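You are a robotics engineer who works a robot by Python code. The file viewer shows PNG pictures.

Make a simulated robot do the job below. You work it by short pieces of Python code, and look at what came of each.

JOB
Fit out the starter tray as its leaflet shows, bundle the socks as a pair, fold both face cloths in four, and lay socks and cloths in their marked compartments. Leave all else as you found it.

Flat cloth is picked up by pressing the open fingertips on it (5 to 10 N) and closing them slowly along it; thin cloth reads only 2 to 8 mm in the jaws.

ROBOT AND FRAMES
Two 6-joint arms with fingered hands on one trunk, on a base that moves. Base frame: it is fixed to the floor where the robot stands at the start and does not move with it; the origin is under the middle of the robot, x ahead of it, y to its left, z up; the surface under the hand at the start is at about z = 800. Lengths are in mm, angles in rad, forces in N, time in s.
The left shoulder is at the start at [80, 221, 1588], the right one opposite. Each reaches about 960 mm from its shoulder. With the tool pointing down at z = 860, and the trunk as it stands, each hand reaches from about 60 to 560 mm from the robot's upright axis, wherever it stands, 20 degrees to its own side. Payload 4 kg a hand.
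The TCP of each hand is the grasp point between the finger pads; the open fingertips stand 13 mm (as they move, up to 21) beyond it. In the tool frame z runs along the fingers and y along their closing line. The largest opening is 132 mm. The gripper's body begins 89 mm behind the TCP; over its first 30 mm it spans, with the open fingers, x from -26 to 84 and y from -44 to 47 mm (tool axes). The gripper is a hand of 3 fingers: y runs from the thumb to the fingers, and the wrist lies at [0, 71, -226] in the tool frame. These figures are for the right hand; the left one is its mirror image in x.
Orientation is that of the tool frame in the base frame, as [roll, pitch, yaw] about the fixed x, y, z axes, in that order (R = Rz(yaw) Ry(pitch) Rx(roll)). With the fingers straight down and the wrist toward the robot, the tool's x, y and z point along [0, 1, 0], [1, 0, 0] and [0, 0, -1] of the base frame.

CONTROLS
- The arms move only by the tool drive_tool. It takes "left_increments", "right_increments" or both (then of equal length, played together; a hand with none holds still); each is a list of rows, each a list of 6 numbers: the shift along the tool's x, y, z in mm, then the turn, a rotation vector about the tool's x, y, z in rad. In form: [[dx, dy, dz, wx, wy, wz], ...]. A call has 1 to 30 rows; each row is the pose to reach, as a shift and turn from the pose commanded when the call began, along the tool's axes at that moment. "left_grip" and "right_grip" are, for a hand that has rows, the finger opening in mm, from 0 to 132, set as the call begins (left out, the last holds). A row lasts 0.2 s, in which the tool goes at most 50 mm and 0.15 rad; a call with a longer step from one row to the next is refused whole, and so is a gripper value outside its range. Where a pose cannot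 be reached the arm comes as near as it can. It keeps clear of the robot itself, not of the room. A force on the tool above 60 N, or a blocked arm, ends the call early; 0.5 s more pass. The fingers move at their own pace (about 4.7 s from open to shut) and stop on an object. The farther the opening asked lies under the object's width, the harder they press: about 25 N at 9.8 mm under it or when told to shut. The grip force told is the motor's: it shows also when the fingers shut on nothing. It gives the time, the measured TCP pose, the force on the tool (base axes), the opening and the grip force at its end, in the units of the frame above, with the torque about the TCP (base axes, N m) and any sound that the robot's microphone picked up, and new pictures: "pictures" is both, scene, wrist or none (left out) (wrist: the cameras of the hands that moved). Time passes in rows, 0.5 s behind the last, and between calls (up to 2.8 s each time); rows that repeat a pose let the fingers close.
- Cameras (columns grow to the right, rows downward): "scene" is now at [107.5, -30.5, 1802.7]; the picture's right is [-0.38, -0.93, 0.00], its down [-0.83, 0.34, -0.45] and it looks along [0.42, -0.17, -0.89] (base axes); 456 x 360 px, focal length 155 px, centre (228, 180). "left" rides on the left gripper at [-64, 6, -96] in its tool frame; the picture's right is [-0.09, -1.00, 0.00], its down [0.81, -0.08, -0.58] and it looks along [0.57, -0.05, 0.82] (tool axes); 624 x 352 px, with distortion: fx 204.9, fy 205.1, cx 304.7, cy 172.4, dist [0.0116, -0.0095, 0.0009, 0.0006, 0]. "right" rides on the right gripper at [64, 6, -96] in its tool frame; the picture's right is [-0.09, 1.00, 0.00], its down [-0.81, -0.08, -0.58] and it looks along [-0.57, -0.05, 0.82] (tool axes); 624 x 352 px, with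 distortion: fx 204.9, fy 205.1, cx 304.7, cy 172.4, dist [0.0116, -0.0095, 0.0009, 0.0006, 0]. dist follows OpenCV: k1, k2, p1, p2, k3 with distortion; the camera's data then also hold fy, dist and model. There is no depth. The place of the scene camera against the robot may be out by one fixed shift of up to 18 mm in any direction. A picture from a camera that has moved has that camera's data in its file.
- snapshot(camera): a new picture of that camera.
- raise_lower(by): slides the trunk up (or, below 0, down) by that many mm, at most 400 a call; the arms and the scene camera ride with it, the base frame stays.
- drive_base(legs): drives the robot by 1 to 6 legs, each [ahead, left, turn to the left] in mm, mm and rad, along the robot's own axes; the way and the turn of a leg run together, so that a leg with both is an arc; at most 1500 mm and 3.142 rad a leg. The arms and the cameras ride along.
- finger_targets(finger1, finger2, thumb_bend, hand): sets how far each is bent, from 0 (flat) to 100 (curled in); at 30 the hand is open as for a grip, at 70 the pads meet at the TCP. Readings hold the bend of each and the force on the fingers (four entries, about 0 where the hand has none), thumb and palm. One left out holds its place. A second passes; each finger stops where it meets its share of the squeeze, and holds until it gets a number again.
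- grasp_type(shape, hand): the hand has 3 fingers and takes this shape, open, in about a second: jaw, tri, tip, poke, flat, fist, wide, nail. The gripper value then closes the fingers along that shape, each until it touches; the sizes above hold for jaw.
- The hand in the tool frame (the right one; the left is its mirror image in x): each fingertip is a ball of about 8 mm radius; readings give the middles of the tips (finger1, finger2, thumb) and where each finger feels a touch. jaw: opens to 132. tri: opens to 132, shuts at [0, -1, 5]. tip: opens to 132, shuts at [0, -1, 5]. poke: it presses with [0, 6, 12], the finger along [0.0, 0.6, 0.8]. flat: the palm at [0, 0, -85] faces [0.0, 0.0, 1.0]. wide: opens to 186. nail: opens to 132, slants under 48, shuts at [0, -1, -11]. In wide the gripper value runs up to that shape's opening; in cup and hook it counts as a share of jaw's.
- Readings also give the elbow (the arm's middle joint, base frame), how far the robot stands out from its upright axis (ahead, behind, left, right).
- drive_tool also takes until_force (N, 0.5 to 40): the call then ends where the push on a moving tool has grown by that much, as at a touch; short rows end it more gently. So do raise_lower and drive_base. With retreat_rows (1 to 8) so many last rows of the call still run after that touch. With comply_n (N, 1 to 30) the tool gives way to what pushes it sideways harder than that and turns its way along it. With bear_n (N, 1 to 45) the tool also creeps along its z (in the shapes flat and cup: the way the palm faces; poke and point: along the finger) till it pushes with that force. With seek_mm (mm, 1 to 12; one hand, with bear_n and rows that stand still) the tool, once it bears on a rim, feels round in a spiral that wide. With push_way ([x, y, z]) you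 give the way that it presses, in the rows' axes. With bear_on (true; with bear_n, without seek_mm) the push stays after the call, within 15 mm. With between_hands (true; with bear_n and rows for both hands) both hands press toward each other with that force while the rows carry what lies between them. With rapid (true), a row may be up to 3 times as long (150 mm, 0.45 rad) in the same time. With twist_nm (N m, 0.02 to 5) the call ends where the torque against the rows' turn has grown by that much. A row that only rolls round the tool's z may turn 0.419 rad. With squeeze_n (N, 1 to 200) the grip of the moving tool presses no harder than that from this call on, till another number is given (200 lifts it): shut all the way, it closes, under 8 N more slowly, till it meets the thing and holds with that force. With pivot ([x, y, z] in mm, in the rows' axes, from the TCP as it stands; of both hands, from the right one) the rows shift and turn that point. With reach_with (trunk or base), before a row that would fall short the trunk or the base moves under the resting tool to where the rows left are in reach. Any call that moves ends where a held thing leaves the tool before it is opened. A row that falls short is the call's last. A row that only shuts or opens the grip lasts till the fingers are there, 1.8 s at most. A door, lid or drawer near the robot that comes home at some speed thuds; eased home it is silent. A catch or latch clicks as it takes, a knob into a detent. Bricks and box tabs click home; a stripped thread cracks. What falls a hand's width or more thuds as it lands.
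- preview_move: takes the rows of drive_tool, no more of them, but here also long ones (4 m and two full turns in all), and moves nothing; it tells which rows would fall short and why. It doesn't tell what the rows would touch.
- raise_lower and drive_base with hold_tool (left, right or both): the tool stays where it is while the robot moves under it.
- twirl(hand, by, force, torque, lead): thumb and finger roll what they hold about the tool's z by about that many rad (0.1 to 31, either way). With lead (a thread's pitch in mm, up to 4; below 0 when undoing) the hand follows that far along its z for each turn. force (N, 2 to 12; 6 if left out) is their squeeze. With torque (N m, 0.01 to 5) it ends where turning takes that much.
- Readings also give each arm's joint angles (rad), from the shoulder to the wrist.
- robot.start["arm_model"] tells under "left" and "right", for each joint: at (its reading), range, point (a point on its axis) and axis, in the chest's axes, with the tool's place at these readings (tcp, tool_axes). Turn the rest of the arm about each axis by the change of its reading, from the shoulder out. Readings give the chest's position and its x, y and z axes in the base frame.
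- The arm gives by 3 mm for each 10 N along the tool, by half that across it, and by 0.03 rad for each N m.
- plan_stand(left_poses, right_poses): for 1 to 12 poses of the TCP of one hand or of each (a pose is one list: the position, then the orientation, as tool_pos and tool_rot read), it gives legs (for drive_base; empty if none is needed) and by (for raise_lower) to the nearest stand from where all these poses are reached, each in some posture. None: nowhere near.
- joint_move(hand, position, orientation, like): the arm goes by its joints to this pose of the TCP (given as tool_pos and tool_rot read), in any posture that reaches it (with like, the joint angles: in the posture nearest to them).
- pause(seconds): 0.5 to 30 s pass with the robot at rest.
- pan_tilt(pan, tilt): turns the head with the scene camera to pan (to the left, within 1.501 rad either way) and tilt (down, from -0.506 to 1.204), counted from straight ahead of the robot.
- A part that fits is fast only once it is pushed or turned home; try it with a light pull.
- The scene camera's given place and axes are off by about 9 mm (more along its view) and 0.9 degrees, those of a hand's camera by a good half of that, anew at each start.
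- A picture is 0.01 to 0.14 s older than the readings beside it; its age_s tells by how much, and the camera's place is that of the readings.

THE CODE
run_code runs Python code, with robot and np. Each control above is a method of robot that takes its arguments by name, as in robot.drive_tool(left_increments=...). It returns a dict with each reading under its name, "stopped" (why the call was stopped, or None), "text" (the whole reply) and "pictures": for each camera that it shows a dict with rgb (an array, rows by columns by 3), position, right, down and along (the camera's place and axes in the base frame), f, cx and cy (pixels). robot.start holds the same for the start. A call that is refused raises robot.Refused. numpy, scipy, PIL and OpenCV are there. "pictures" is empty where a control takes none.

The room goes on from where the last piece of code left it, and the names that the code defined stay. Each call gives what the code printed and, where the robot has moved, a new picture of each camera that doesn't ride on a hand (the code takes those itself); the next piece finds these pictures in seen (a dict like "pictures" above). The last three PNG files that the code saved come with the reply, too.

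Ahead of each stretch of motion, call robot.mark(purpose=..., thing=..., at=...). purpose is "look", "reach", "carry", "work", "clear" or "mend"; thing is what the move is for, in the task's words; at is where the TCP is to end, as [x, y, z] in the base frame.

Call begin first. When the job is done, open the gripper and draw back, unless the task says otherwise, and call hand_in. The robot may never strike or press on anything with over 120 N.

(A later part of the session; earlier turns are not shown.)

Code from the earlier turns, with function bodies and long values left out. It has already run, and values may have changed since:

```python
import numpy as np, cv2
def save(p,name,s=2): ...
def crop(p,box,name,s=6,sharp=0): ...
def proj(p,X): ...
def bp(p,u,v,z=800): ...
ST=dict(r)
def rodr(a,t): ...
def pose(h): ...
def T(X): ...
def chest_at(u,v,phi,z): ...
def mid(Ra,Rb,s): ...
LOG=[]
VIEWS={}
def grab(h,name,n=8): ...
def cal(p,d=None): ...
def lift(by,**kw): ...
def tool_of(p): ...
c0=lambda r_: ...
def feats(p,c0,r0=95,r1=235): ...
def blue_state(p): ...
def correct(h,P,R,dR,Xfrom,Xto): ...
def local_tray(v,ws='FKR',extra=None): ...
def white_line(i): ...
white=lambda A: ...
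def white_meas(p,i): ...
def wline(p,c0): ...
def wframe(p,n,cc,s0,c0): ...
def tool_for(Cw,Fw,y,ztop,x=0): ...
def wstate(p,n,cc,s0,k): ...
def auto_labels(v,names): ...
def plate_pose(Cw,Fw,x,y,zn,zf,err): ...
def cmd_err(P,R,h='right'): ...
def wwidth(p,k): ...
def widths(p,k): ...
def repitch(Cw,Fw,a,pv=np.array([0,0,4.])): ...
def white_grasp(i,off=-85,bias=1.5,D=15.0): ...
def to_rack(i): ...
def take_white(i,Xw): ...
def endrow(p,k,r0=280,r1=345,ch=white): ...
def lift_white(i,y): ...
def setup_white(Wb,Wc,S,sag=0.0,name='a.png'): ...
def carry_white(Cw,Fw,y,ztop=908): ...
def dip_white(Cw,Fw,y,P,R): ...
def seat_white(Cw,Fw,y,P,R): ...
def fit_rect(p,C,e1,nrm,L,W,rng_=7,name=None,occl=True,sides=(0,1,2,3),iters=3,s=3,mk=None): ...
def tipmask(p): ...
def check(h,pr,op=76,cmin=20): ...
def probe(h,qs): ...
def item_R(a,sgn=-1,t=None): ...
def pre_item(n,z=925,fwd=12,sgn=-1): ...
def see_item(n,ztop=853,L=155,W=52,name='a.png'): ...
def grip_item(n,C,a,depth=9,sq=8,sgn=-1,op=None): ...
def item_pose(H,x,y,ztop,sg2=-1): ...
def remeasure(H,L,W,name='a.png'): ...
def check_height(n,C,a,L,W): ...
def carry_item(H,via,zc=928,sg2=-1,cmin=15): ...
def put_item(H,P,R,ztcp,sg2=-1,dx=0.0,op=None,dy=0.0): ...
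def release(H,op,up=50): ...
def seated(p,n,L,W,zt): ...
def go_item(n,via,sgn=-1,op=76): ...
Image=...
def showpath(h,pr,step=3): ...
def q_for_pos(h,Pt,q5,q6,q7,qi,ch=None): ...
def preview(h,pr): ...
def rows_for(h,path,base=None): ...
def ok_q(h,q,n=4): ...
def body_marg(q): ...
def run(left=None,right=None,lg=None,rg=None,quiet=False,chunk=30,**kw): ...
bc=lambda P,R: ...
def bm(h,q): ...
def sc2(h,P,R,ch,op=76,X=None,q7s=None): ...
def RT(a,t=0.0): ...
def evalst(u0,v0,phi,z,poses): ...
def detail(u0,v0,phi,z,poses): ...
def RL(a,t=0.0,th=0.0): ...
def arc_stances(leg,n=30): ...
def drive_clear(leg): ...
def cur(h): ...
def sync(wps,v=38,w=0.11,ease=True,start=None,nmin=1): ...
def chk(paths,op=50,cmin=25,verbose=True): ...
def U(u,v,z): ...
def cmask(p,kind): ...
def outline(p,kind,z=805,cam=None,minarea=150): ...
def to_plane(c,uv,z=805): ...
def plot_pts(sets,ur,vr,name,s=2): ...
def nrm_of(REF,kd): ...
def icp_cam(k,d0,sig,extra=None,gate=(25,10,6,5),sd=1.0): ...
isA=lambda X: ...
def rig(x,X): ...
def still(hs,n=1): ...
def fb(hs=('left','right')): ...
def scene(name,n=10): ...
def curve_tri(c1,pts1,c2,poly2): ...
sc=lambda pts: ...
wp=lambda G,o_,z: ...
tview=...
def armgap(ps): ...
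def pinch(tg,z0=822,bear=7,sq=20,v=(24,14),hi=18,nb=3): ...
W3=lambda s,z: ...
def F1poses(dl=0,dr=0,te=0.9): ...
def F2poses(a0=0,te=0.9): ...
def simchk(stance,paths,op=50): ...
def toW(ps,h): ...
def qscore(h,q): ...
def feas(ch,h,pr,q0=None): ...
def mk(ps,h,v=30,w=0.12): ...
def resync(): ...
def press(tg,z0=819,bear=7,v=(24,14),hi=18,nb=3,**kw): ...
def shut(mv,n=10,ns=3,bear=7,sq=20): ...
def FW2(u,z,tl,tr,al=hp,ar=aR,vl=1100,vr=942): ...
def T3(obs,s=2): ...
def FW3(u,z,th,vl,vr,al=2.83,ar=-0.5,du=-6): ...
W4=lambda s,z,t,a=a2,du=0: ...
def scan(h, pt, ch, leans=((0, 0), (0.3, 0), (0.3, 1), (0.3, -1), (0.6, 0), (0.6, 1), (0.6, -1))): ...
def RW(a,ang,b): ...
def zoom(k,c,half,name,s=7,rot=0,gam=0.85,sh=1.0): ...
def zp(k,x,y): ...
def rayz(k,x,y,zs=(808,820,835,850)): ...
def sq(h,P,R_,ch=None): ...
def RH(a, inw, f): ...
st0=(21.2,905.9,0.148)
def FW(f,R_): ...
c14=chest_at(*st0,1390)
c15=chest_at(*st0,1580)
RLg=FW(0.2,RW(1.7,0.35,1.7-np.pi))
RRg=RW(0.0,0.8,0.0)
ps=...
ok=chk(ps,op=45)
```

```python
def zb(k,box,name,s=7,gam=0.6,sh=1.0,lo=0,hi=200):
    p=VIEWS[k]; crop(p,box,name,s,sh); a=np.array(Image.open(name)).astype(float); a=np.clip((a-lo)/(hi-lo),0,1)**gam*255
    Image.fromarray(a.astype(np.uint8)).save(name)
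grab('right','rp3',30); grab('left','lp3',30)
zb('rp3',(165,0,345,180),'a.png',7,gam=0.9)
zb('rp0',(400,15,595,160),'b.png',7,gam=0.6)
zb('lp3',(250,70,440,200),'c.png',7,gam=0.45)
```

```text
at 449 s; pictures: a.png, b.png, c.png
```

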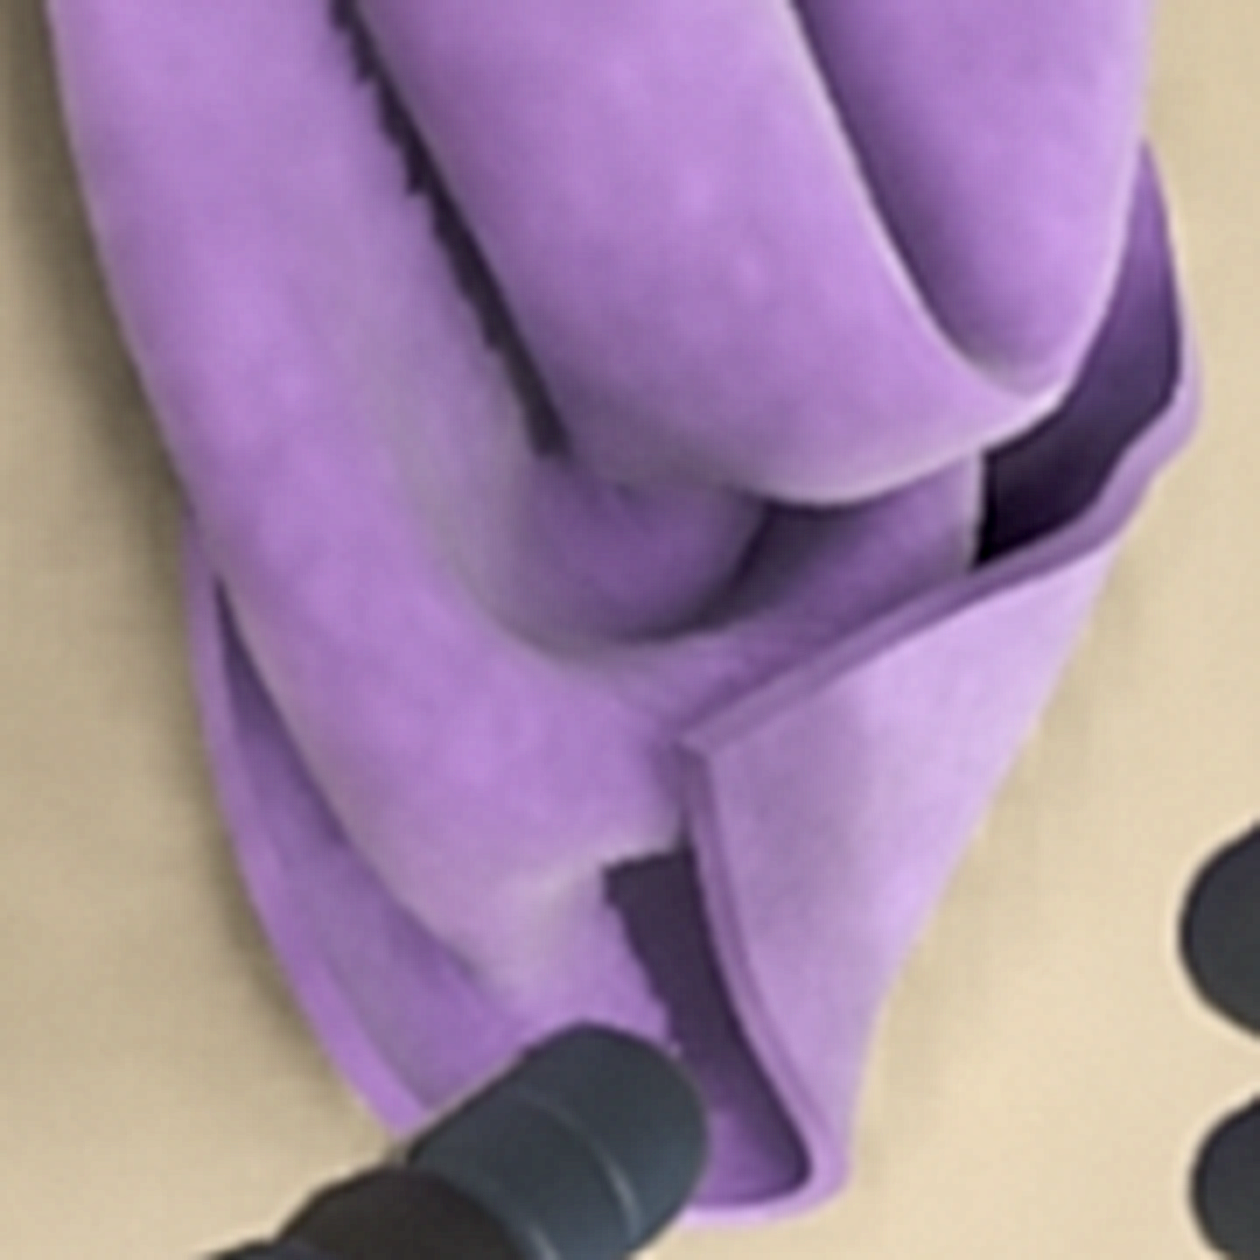

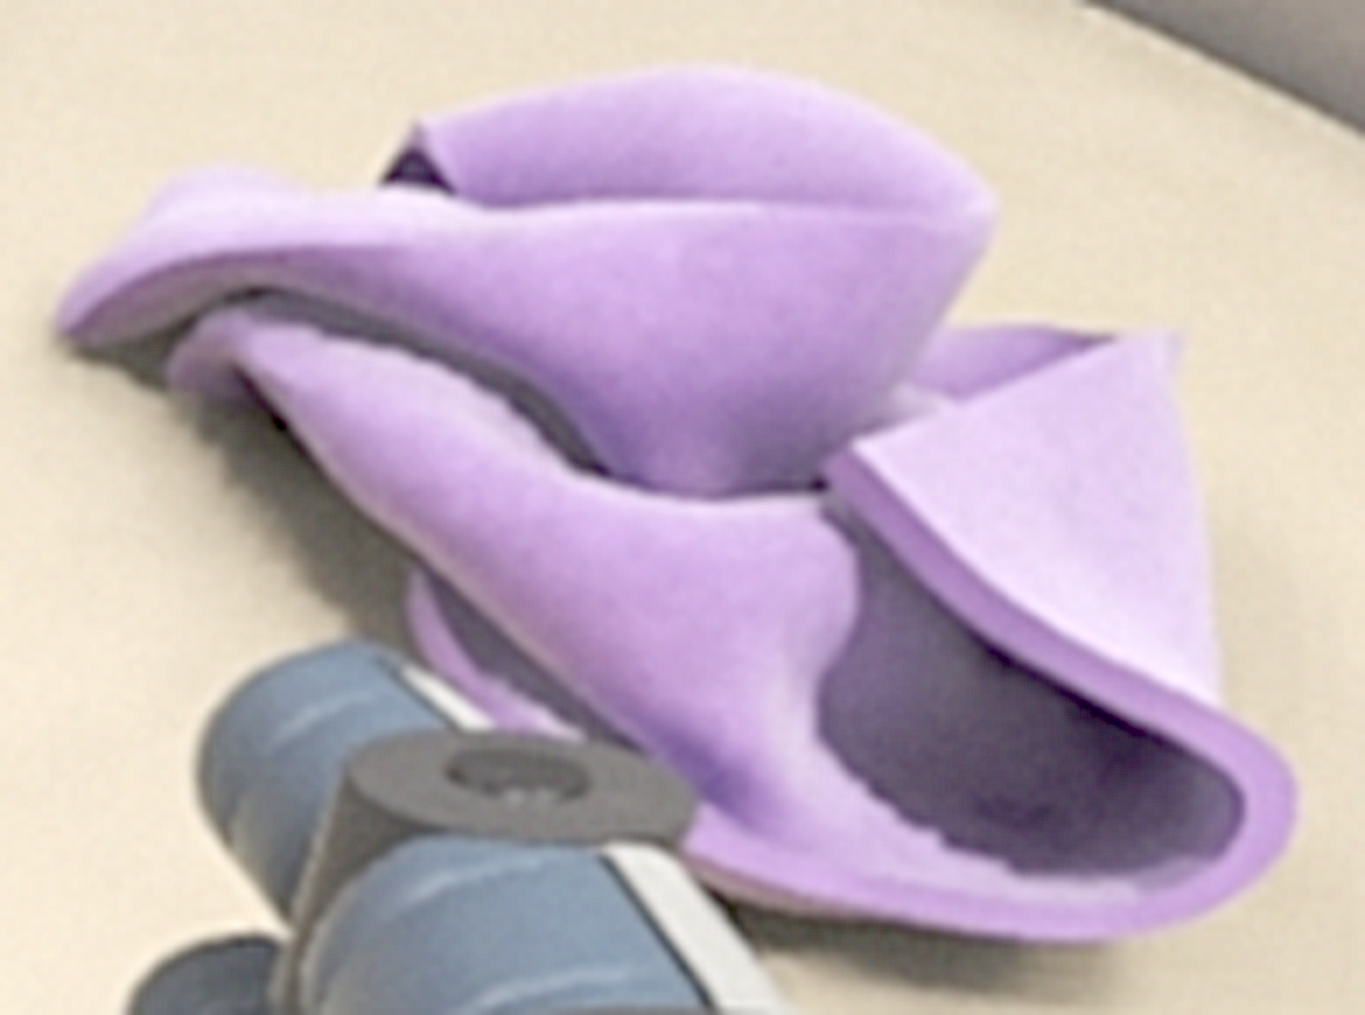

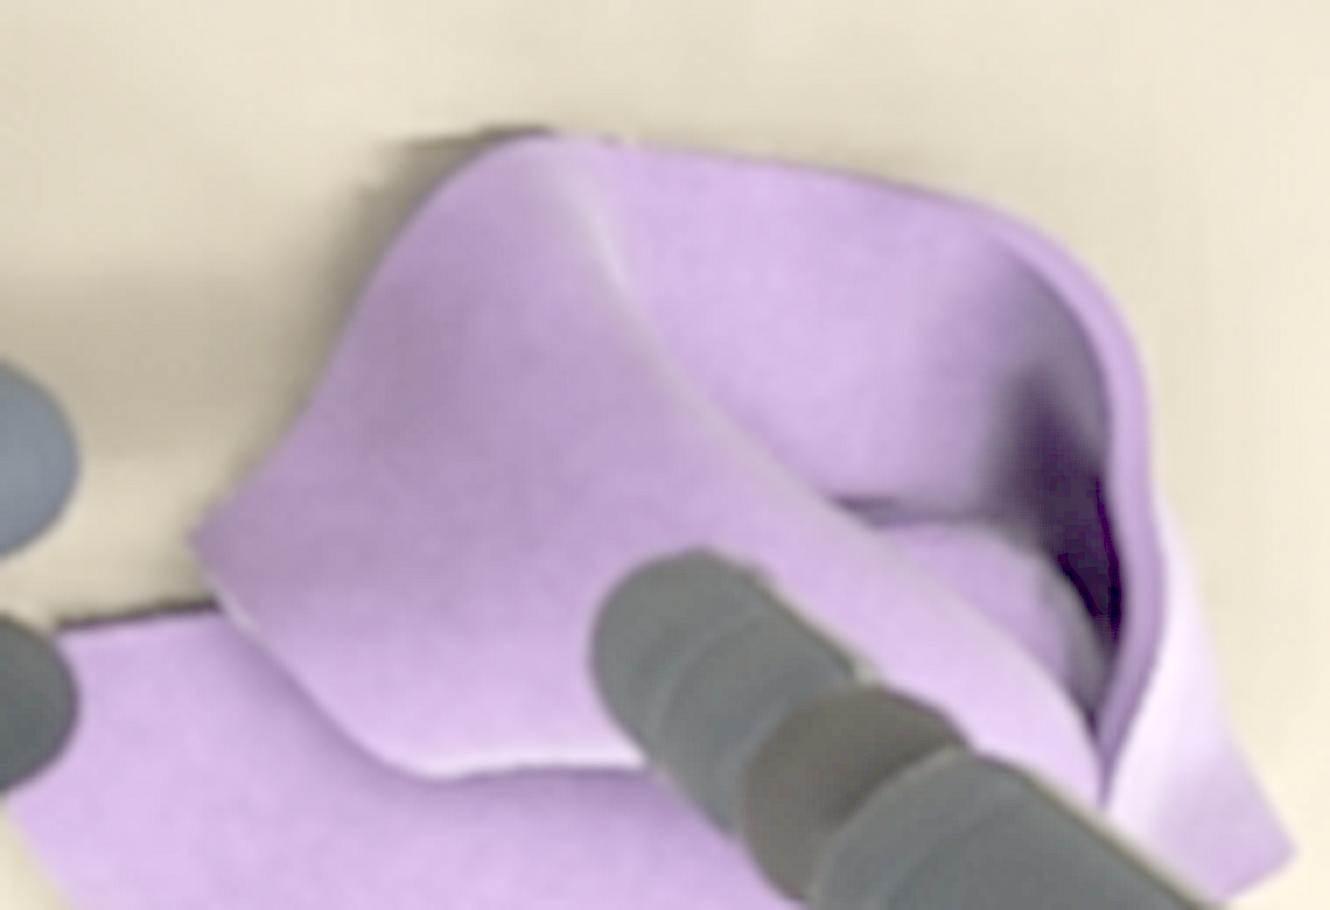

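```python
def zz(k,o,s,x,y): return (k,2*(o[0]+x/s)-1,2*(o[1]+y/s)-1)
l3=lambda x,y: zz('lp3',(224,58),6,x,y); l2=lambda x,y: zz('lp2',(230,73),7,x,y); l1=lambda x,y: zz('lp1',(258,89),7,x,y); r3=lambda x,y: zz('rp3',(165,0),7,x,y); r0=lambda x,y: zz('rp0',(400,15),7,x,y)
print('Bc',T3([l3(314,538),l2(222,412),l1(366,208)]))
print('E',T3([l3(520,738),l2(410,580),l1(400,460)]))
print('F',T3([l3(620,190),l2(490,92),l1(700,125)]))
print('C',T3([r3(705,752),('rp2',440,191),r0(862,447)]))
print('H',T3([r3(850,1170),l3(1268,802),l2(1152,682)]))
pts=[U(703,1064,815),U(716,1046,826)]
g=cal(VIEWS['lp3'])
for nm,(x,y) in dict(Ahem=(280,607),hem1=(420,425),hem2=(500,270),shadow=(470,230)).items():
    _,px,py=l3(x,y); print(nm,[np.round(T(bp(g,px/2,py/2,z))[:2]).tolist() for z in (803,810,820,830)])
g=cal(VIEWS['rp3'])
for nm,(x,y) in dict(hump=(600,870),humpfoot=(520,1010),hemmid=(720,900),hemfar=(900,640)).items():
    _,px,py=r3(x,y); print(nm,[np.round(T(bp(g,px/2,py/2,z))[:2]).tolist() for z in (810,820,830,840,848)])
for h in('left','right'):
    P,R_=pose(h); print(h,[np.round(T(P+R_@np.array(t))).tolist() for t in ST[h+'_fingertips']])
```

```text
Bc (array([ 701. , 1062.3,  812.6]), [[1.0, 1.0], [0.0, -1.1], [-0.8, -0.3]])
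E (array([ 679.7, 1035.4,  833.1]), [[1.7, 0.1], [-0.1, -0.4], [-1.1, -0.5]])
F (array([ 751. , 1025.3,  807.3]), [[-3.4, 0.9], [-2.8, 0.4], [4.6, 2.5]])
C (array([646.7, 931.1, 844.2]), [[1.7, 1.0], [0.7, 0.5], [-2.8, 0.5]])
H (array([660.2, 873.4, 836.5]), [[2.0, 1.6], [-1.0, 0.2], [-1.0, -0.2]])
Ahem [[688.0, 1065.0], [691.0, 1067.0], [694.0, 1069.0], [698.0, 1072.0]]
hem1 [[717.0, 1046.0], [718.0, 1049.0], [720.0, 1053.0], [722.0, 1056.0]]
hem2 [[739.0, 1037.0], [740.0, 1040.0], [740.0, 1044.0], [741.0, 1049.0]]
shadow [[744.0, 1042.0], [744.0, 1045.0], [745.0, 1049.0], [745.0, 1053.0]]
hump [[650.0, 912.0], [645.0, 916.0], [640.0, 920.0], [634.0, 924.0], [630.0, 927.0]]
humpfoot [[636.0, 900.0], [631.0, 905.0], [627.0, 910.0], [623.0, 915.0], [619.0, 918.0]]
hemmid [[665.0, 903.0], [659.0, 907.0], [653.0, 912.0], [646.0, 916.0], [641.0, 920.0]]
hemfar [[701.0, 925.0], [692.0, 928.0], [683.0, 931.0], [675.0, 934.0], [668.0, 937.0]]
left [[724.0, 1095.0, 859.0], [700.0, 1093.0, 854.0], [715.0, 1039.0, 879.0]]
right [[655.0, 924.0, 901.0], [655.0, 900.0, 901.0], [616.0, 912.0, 863.0]]
at 449 s; pictures: none, as the robot has not moved
```

```python
RLg2=FW(0.17,RW(1.58,0.12,1.58-np.pi)); print(sq('left',(718,1043,815),RLg2))
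ps=sync({'left':[(U(716,1052,846),mid(RLg,RLg2) if False else RLg2),(U(718,1045,826),RLg2)],
         'right':[(U(636,909,852),RRg),(U(664,909,843),RRg)]},v=[12,8],w=0.08)
assert chk(ps,op=40); print(np.round(armgap(ps)))
r=run(**ps,lg=34,rg=34,quiet=True); fb(('left','right')); print(r['stopped'])
grab('left','lp4',8); grab('right','rp4',8)
zb('lp4',(200,60,420,230),'a.png',6,gam=0.7); zb('rp4',(190,60,410,230),'b.png',6,gam=0.8)
```

```text
(np.float64(0.8), [-0.14, 0.81, 0.0, 0.48, 0.87, -1.27, 1.23])
left 8 rows {'clear': 679.66, 'marg': 0.54, 'jump': 0.08} end q [-0.13  0.77  0.    0.58  0.86 -1.31  1.28]
   body 1.48 q6min -1.43 q4min 0.58
right 8 rows {'clear': 423.47, 'marg': 0.25, 'jump': 0.04} end q [-0.32  0.24  0.    1.48 -0.04 -1.63  0.46]
   body 1.02 q6min -1.76 q4min 1.48
[99. 93. 87. 82. 78. 73. 69. 67.]
  left T [ 717.4 1045.4  824.9] w 33.5 gf 0.1 F [-0.5, 0.7, -0.2] ff [0.1, 0.1, 0.0, 0.0, 0.0, 0.0] tips [[-12.3, 24.6, 5.4], [12.6, 25.6, 4.8], [-0.1, -25.6, 3.8]]
  right T [664.4 909.  842.8] w 34.7 gf 0.2 F [1.8, -1.0, -0.3] ff [0.0, 0.1, 0.1, 0.0, 0.1, 0.0] tips [[11.5, 24.7, 4.9], [-12.3, 25.7, 5.9], [-0.2, -25.8, 4.2]]
None
at 452 s; pictures: scene, a.png, b.png
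```

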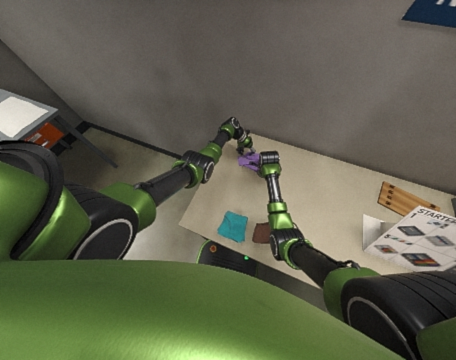

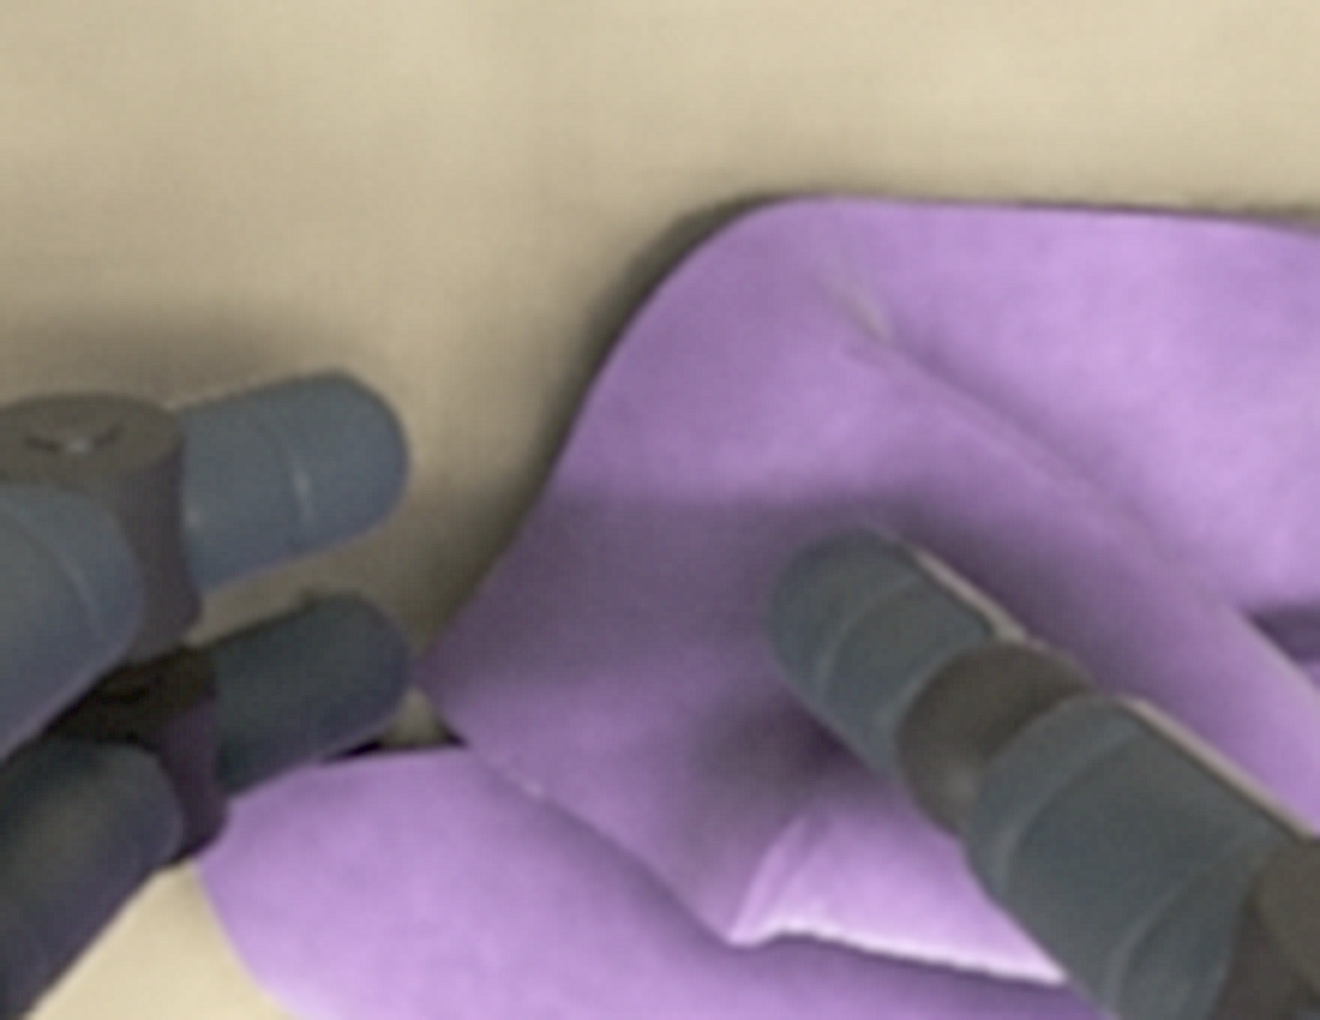

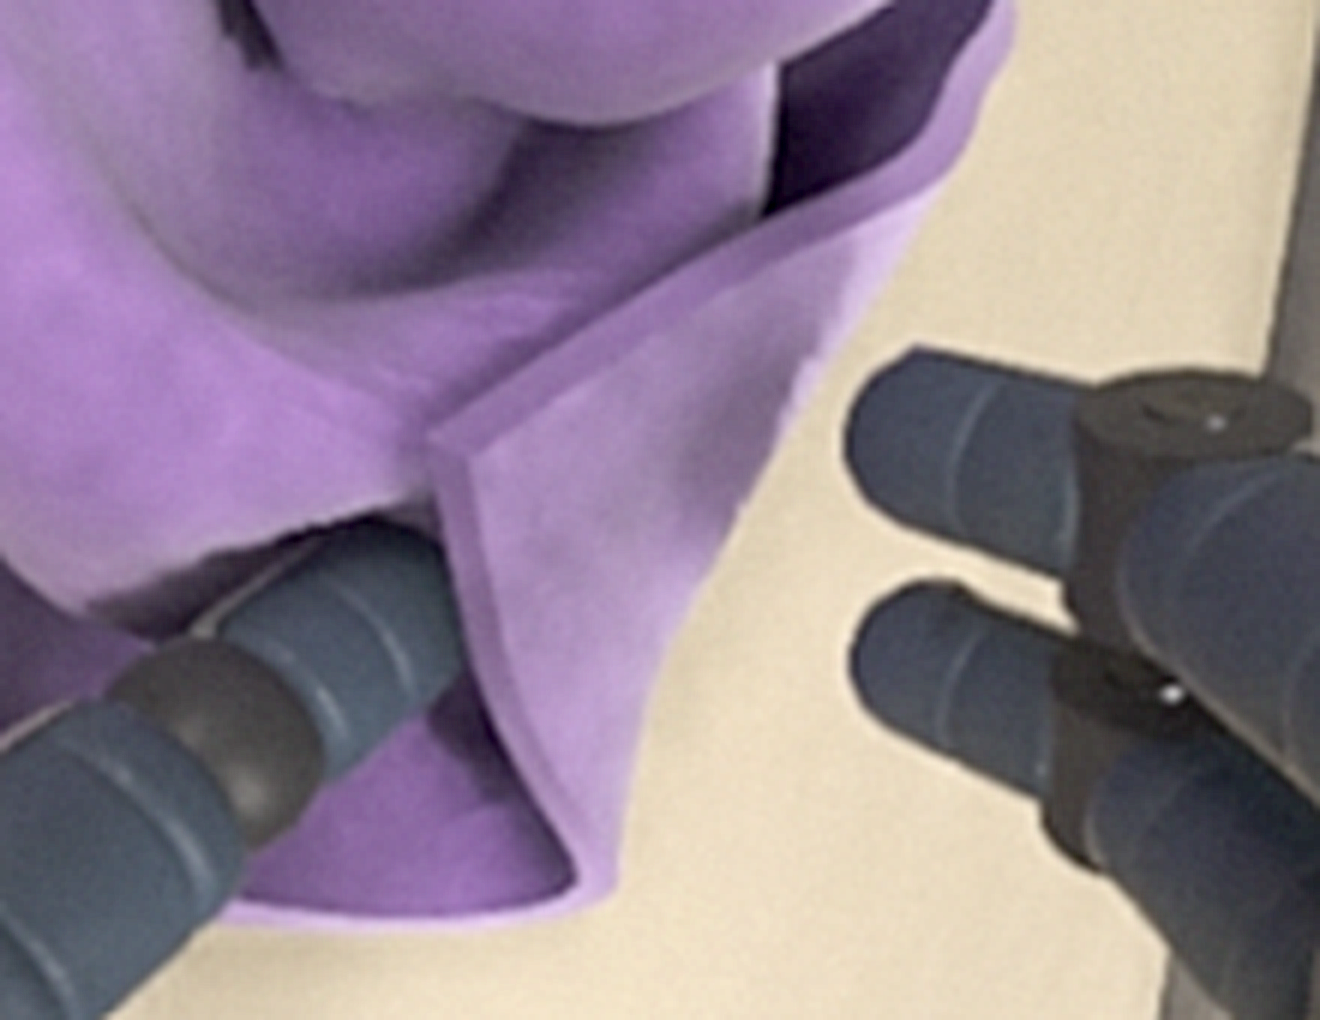

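```python
robot.mark(purpose='reach',thing='purple face cloth corners',at=list(U(669,912,842)))
ps=sync({'left':[(U(717,1042,818),RLg2)],'right':[(U(669,912,842),RRg)]},v=2,nmin=5)
for h in ps: ps[h]=ps[h]+[ps[h][-1]]*2
r=run(**ps,rg=0,squeeze_n=20,quiet=True); fb(('left','right')); print(r['stopped'])
r=run(**still(('left',),3),bear_n=6,quiet=True); fb(('left',))
grab('left','lp5',6)
shut({'left':(0,-2)},n=6,ns=3,bear=6)
grab('right','rp5',6)
zb('lp5',(200,60,420,230),'a.png',5,gam=0.7); zb('pinch_left',(200,60,420,230),'c.png',5,gam=0.7); zb('rp5',(190,60,410,230),'b.png',5,gam=0.8)
```

```text
left T [ 717.7 1042.7  819.8] w 34.3 gf 0.0 F [-0.8, 1.5, 3.5] ff [0.0, 3.7, 0.1, 0.0, 0.0, 0.1] tips [[-12.3, 24.6, 5.4], [12.0, 26.8, 4.5], [-0.1, -25.6, 3.8]]
  right T [669.5 911.9 841.9] w 0.0 gf 20.0 F [2.0, -1.6, 0.7] ff [0.1, 0.1, 0.0, 0.0, 0.0, 0.0] tips [[11.3, 4.6, 4.8], [-12.2, 4.7, 6.2], [-0.7, -6.0, 4.4]]
None
  left T [ 717.8 1043.   819.8] w 33.9 gf 0.1 F [-2.6, 1.8, 5.2] ff [0.1, 5.5, 0.1, 0.0, 0.0, 0.0] tips [[-12.3, 24.6, 5.4], [12.0, 24.9, 5.8], [-0.1, -25.6, 3.8]]
  left T [ 718.4 1040.7  814.7] w 0.0 gf 20.7 F [-2.1, 2.0, 5.5] ff [0.0, 0.1, 0.0, 0.0, 0.0, 0.1] tips [[-11.2, 1.6, 5.4], [11.3, 11.6, 2.0], [-0.1, 2.2, 0.5]]
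t 461.3 None
at 470 s; pictures: scene, a.png, c.png, b.png
```

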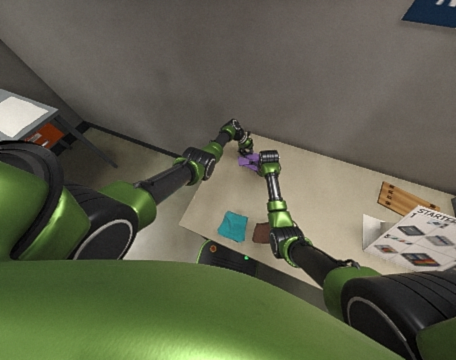

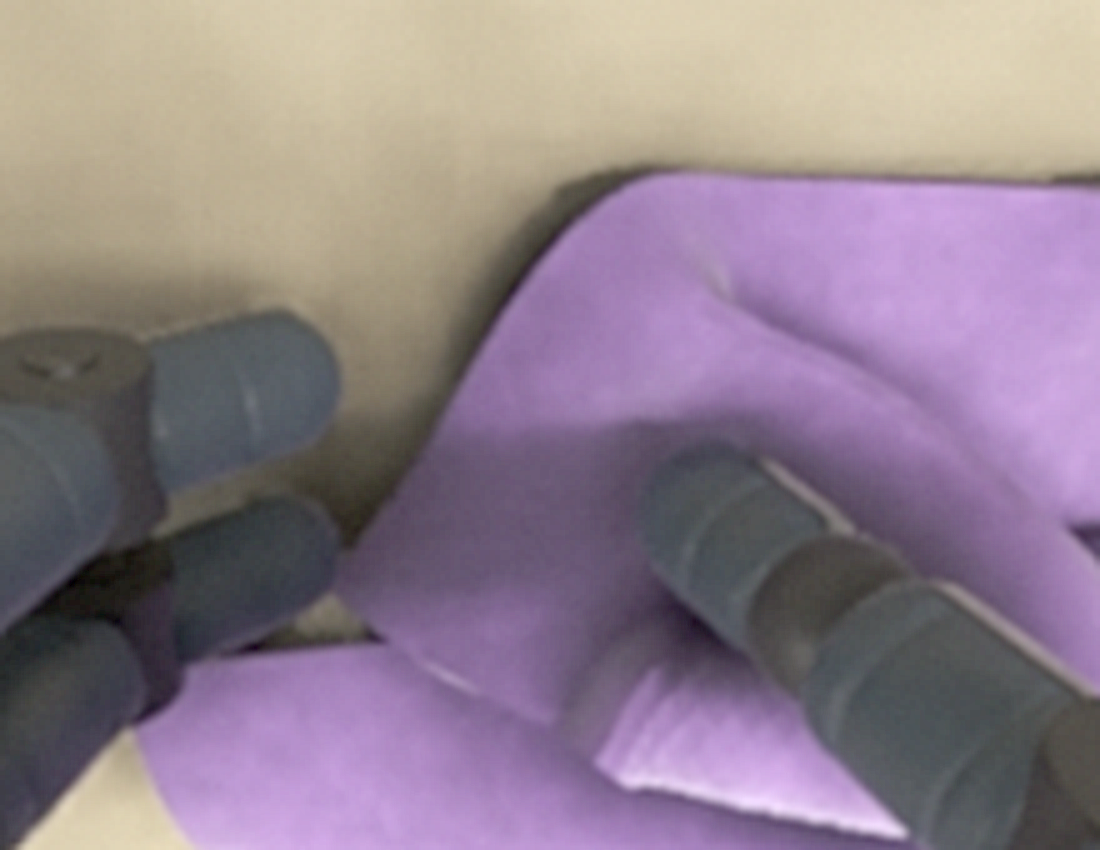

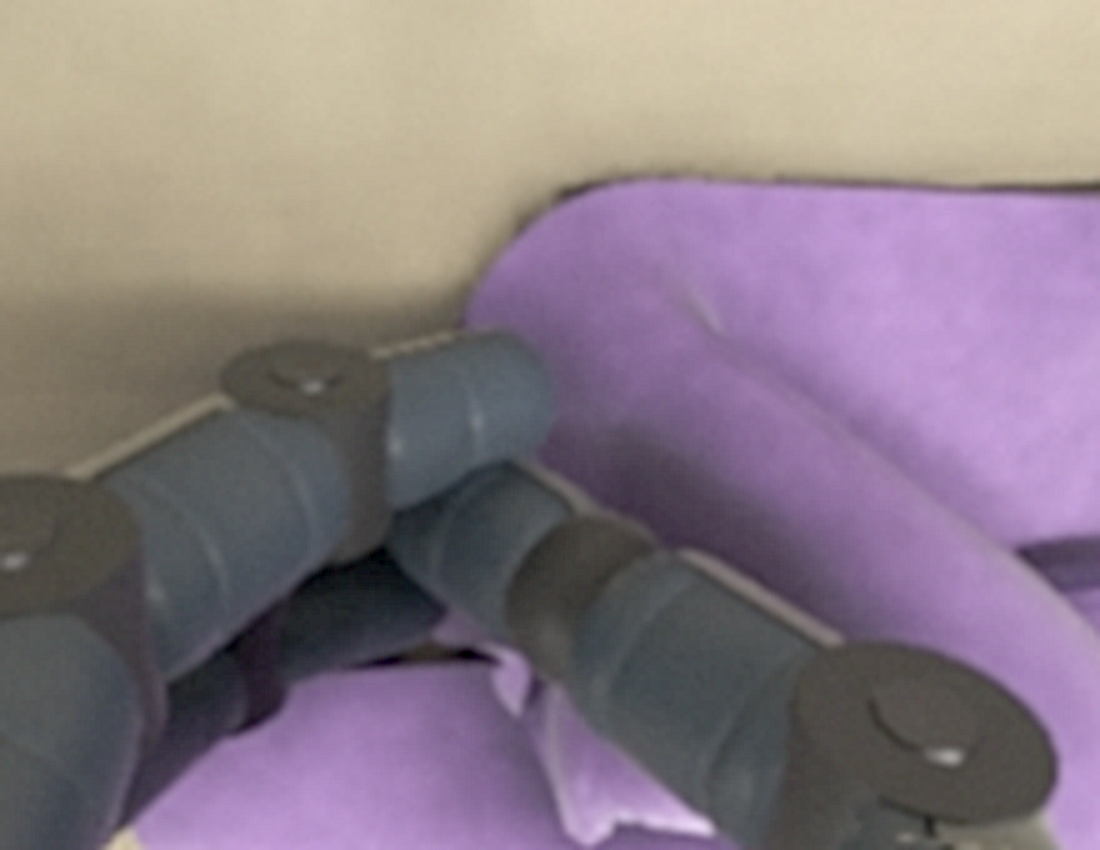

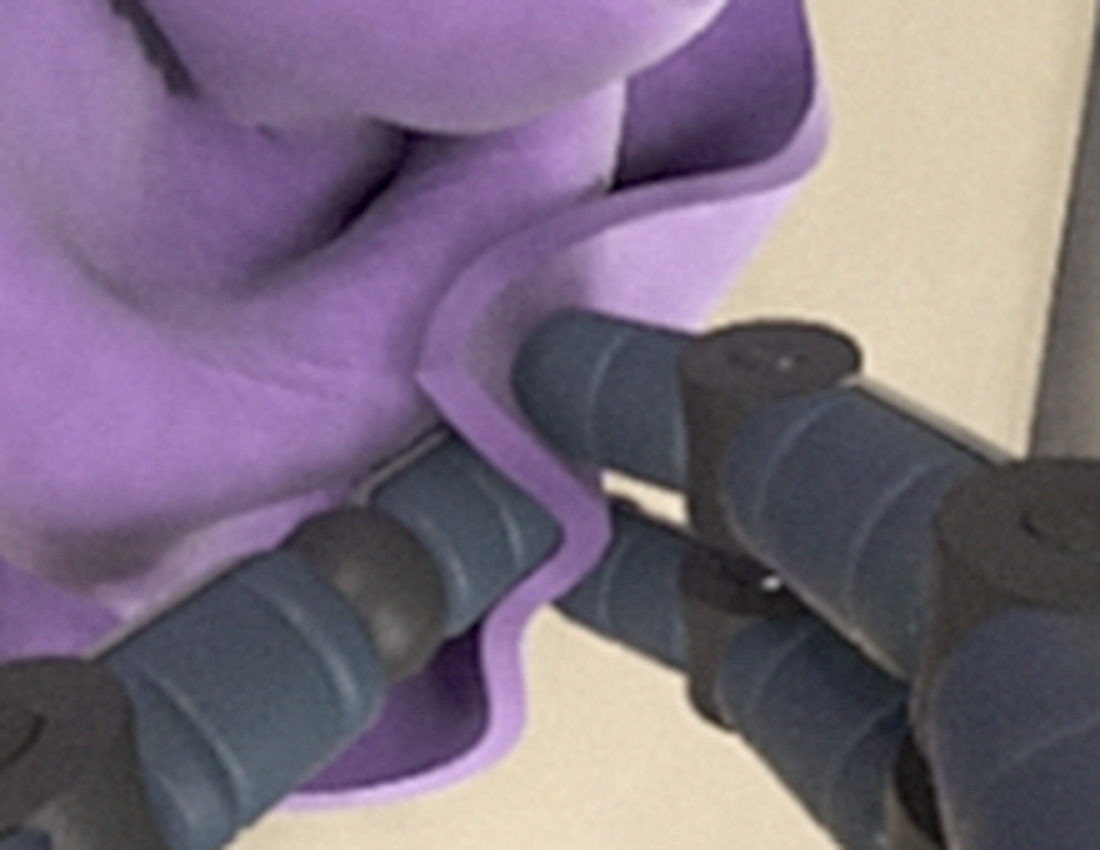

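```python
robot.mark(purpose='work',thing='purple face cloth (spread it)',at=list(U(718,1046,850)))
ps=sync({'left':[(U(718,1046,850),RLg2)],'right':[(U(680,905,872),RRg)]},v=9)
assert chk(ps,op=10,verbose=False)
r=run(**ps,quiet=True); fb(('left','right')); print(r['stopped'])
grab('left','lp6',4); grab('right','rp6',4)
save(VIEWS['lp6'],'a.png'); save(VIEWS['rp6'],'b.png')
```

```text
left T [ 717.2 1045.5  849.4] w 0.0 gf 3.0 F [-0.9, 0.3, -1.7] ff [0.0, 0.0, 0.0, 0.1, 0.1, 0.0] tips [[-12.1, 3.1, 5.1], [11.8, 13.1, 3.7], [-1.0, 0.9, 0.6]]
  right T [681.  905.2 871.8] w 0.0 gf 19.7 F [1.8, -0.8, 0.5] ff [0.0, 0.0, 0.0, 0.0, 0.1, 0.0] tips [[11.1, 5.4, 6.7], [-12.2, 4.7, 6.2], [-0.7, -6.0, 4.4]]
None
at 473 s; pictures: scene, a.png, b.png
```

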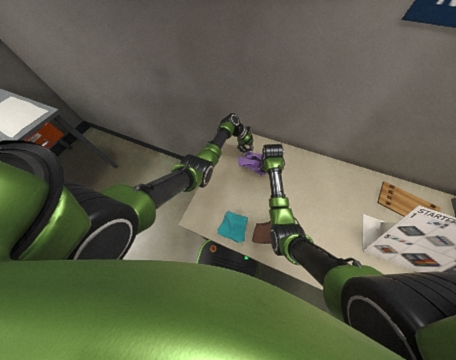

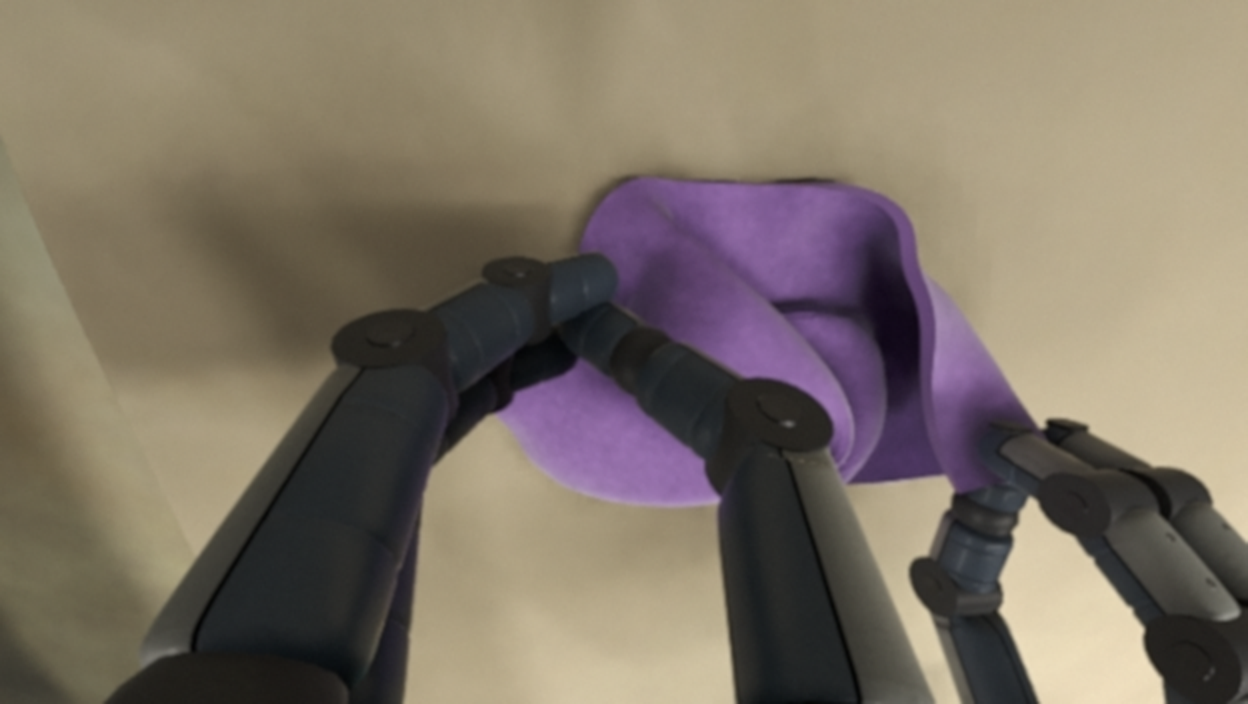

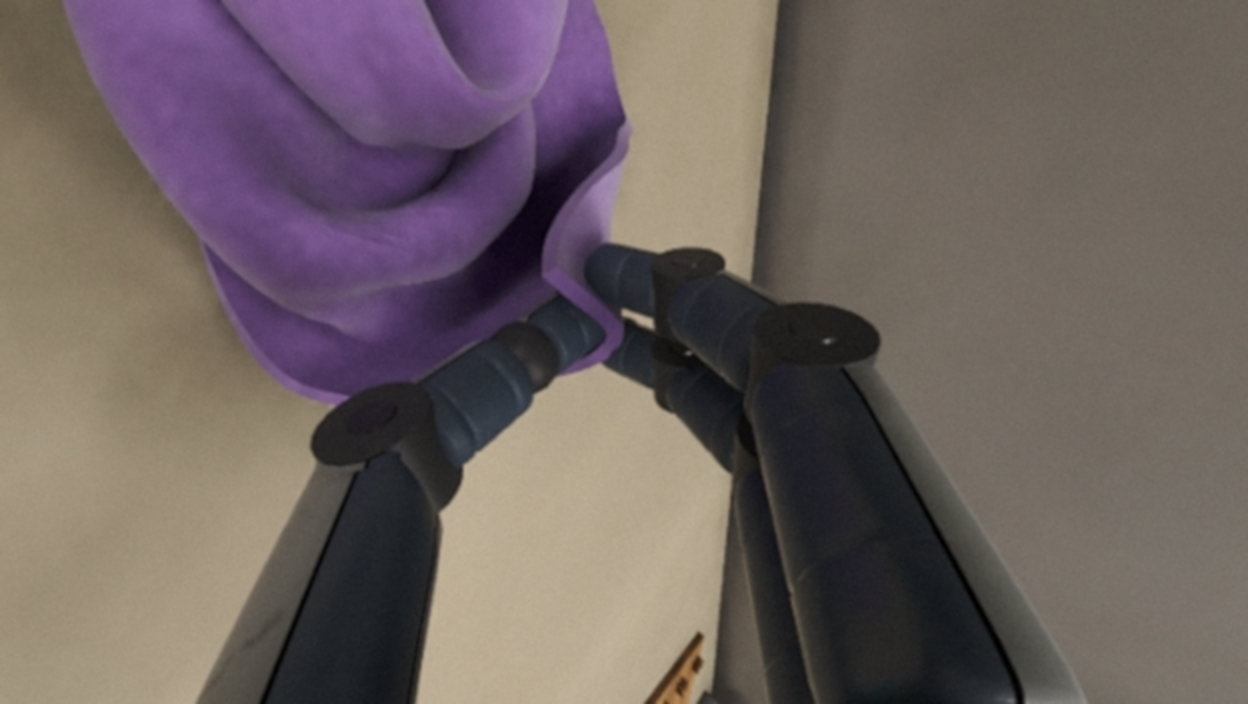

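```python
grab('left','lp6',12)
zb('lp6',(230,70,400,220),'a.png',7,gam=0.55)
p=scene('s_a',12); x=np.ravel(proj(cal(p),U(700,1000,825))).astype(int)
crop(p,(x[0]-25,x[1]-22,x[0]+25,x[1]+18),'b.png',18,0.8)
```

```text
at 473 s; pictures: a.png, b.png
```

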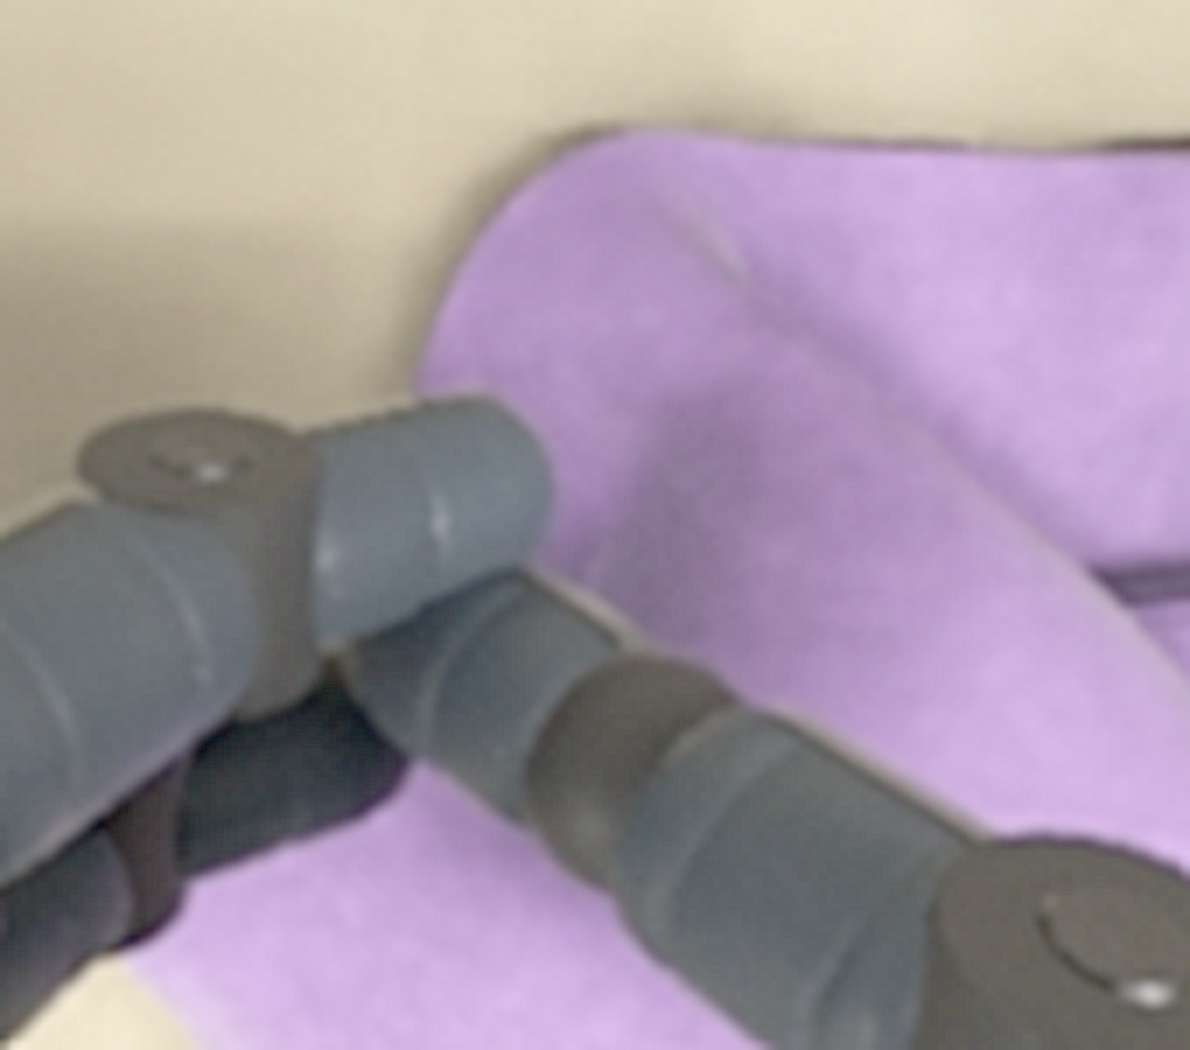

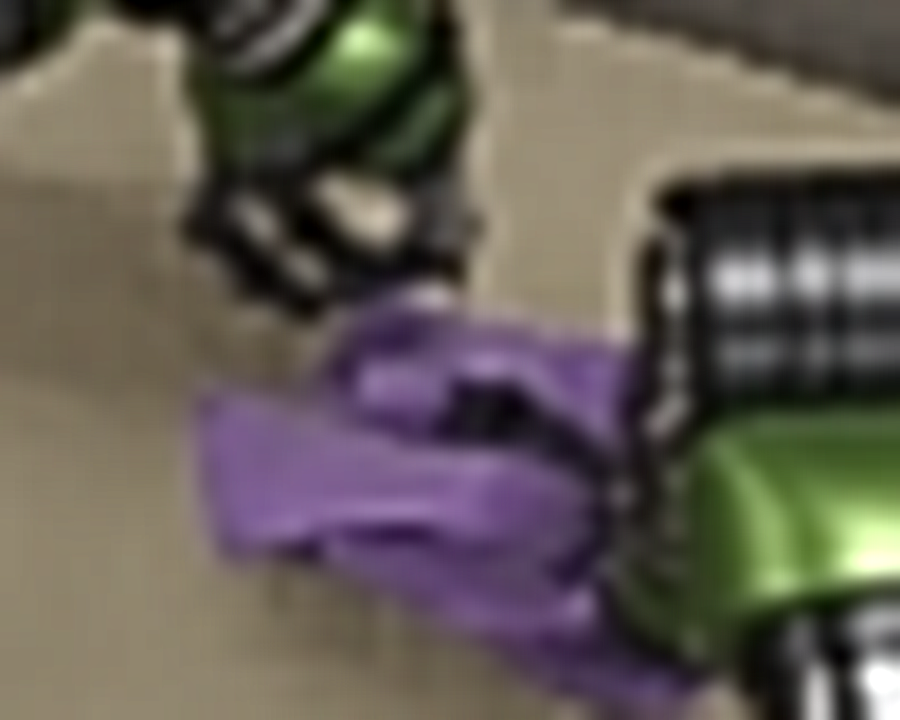

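```python
robot.mark(purpose='mend',thing='purple face cloth corner',at=list(U(718,1050,852)))
ps=sync({'left':[(U(718,1050,853),RLg2)]},v=2,nmin=5)
r=run(**ps,lg=48,quiet=True); fb(('left',))
grab('left','lp7',8)
zb('lp7',(215,60,415,230),'a.png',6,gam=0.6)
p=scene('s_a',8); x=np.ravel(proj(cal(p),U(700,1000,825))).astype(int)
crop(p,(x[0]-25,x[1]-22,x[0]+25,x[1]+18),'b.png',18,0.8)
tview(['lp7'],(620,790),(930,1110),'c.png',s=5,z=812)
```

```text
left T [ 717.2 1048.8  852.9] w 48.8 gf 0.0 F [-0.9, 0.4, -0.9] ff [0.0, 0.0, 0.1, 0.1, 0.0, 0.0] tips [[-12.1, 32.1, 5.1], [11.1, 31.1, 4.9], [0.3, -32.4, 3.7]]
at 475 s; pictures: scene, a.png, b.png, c.png
```

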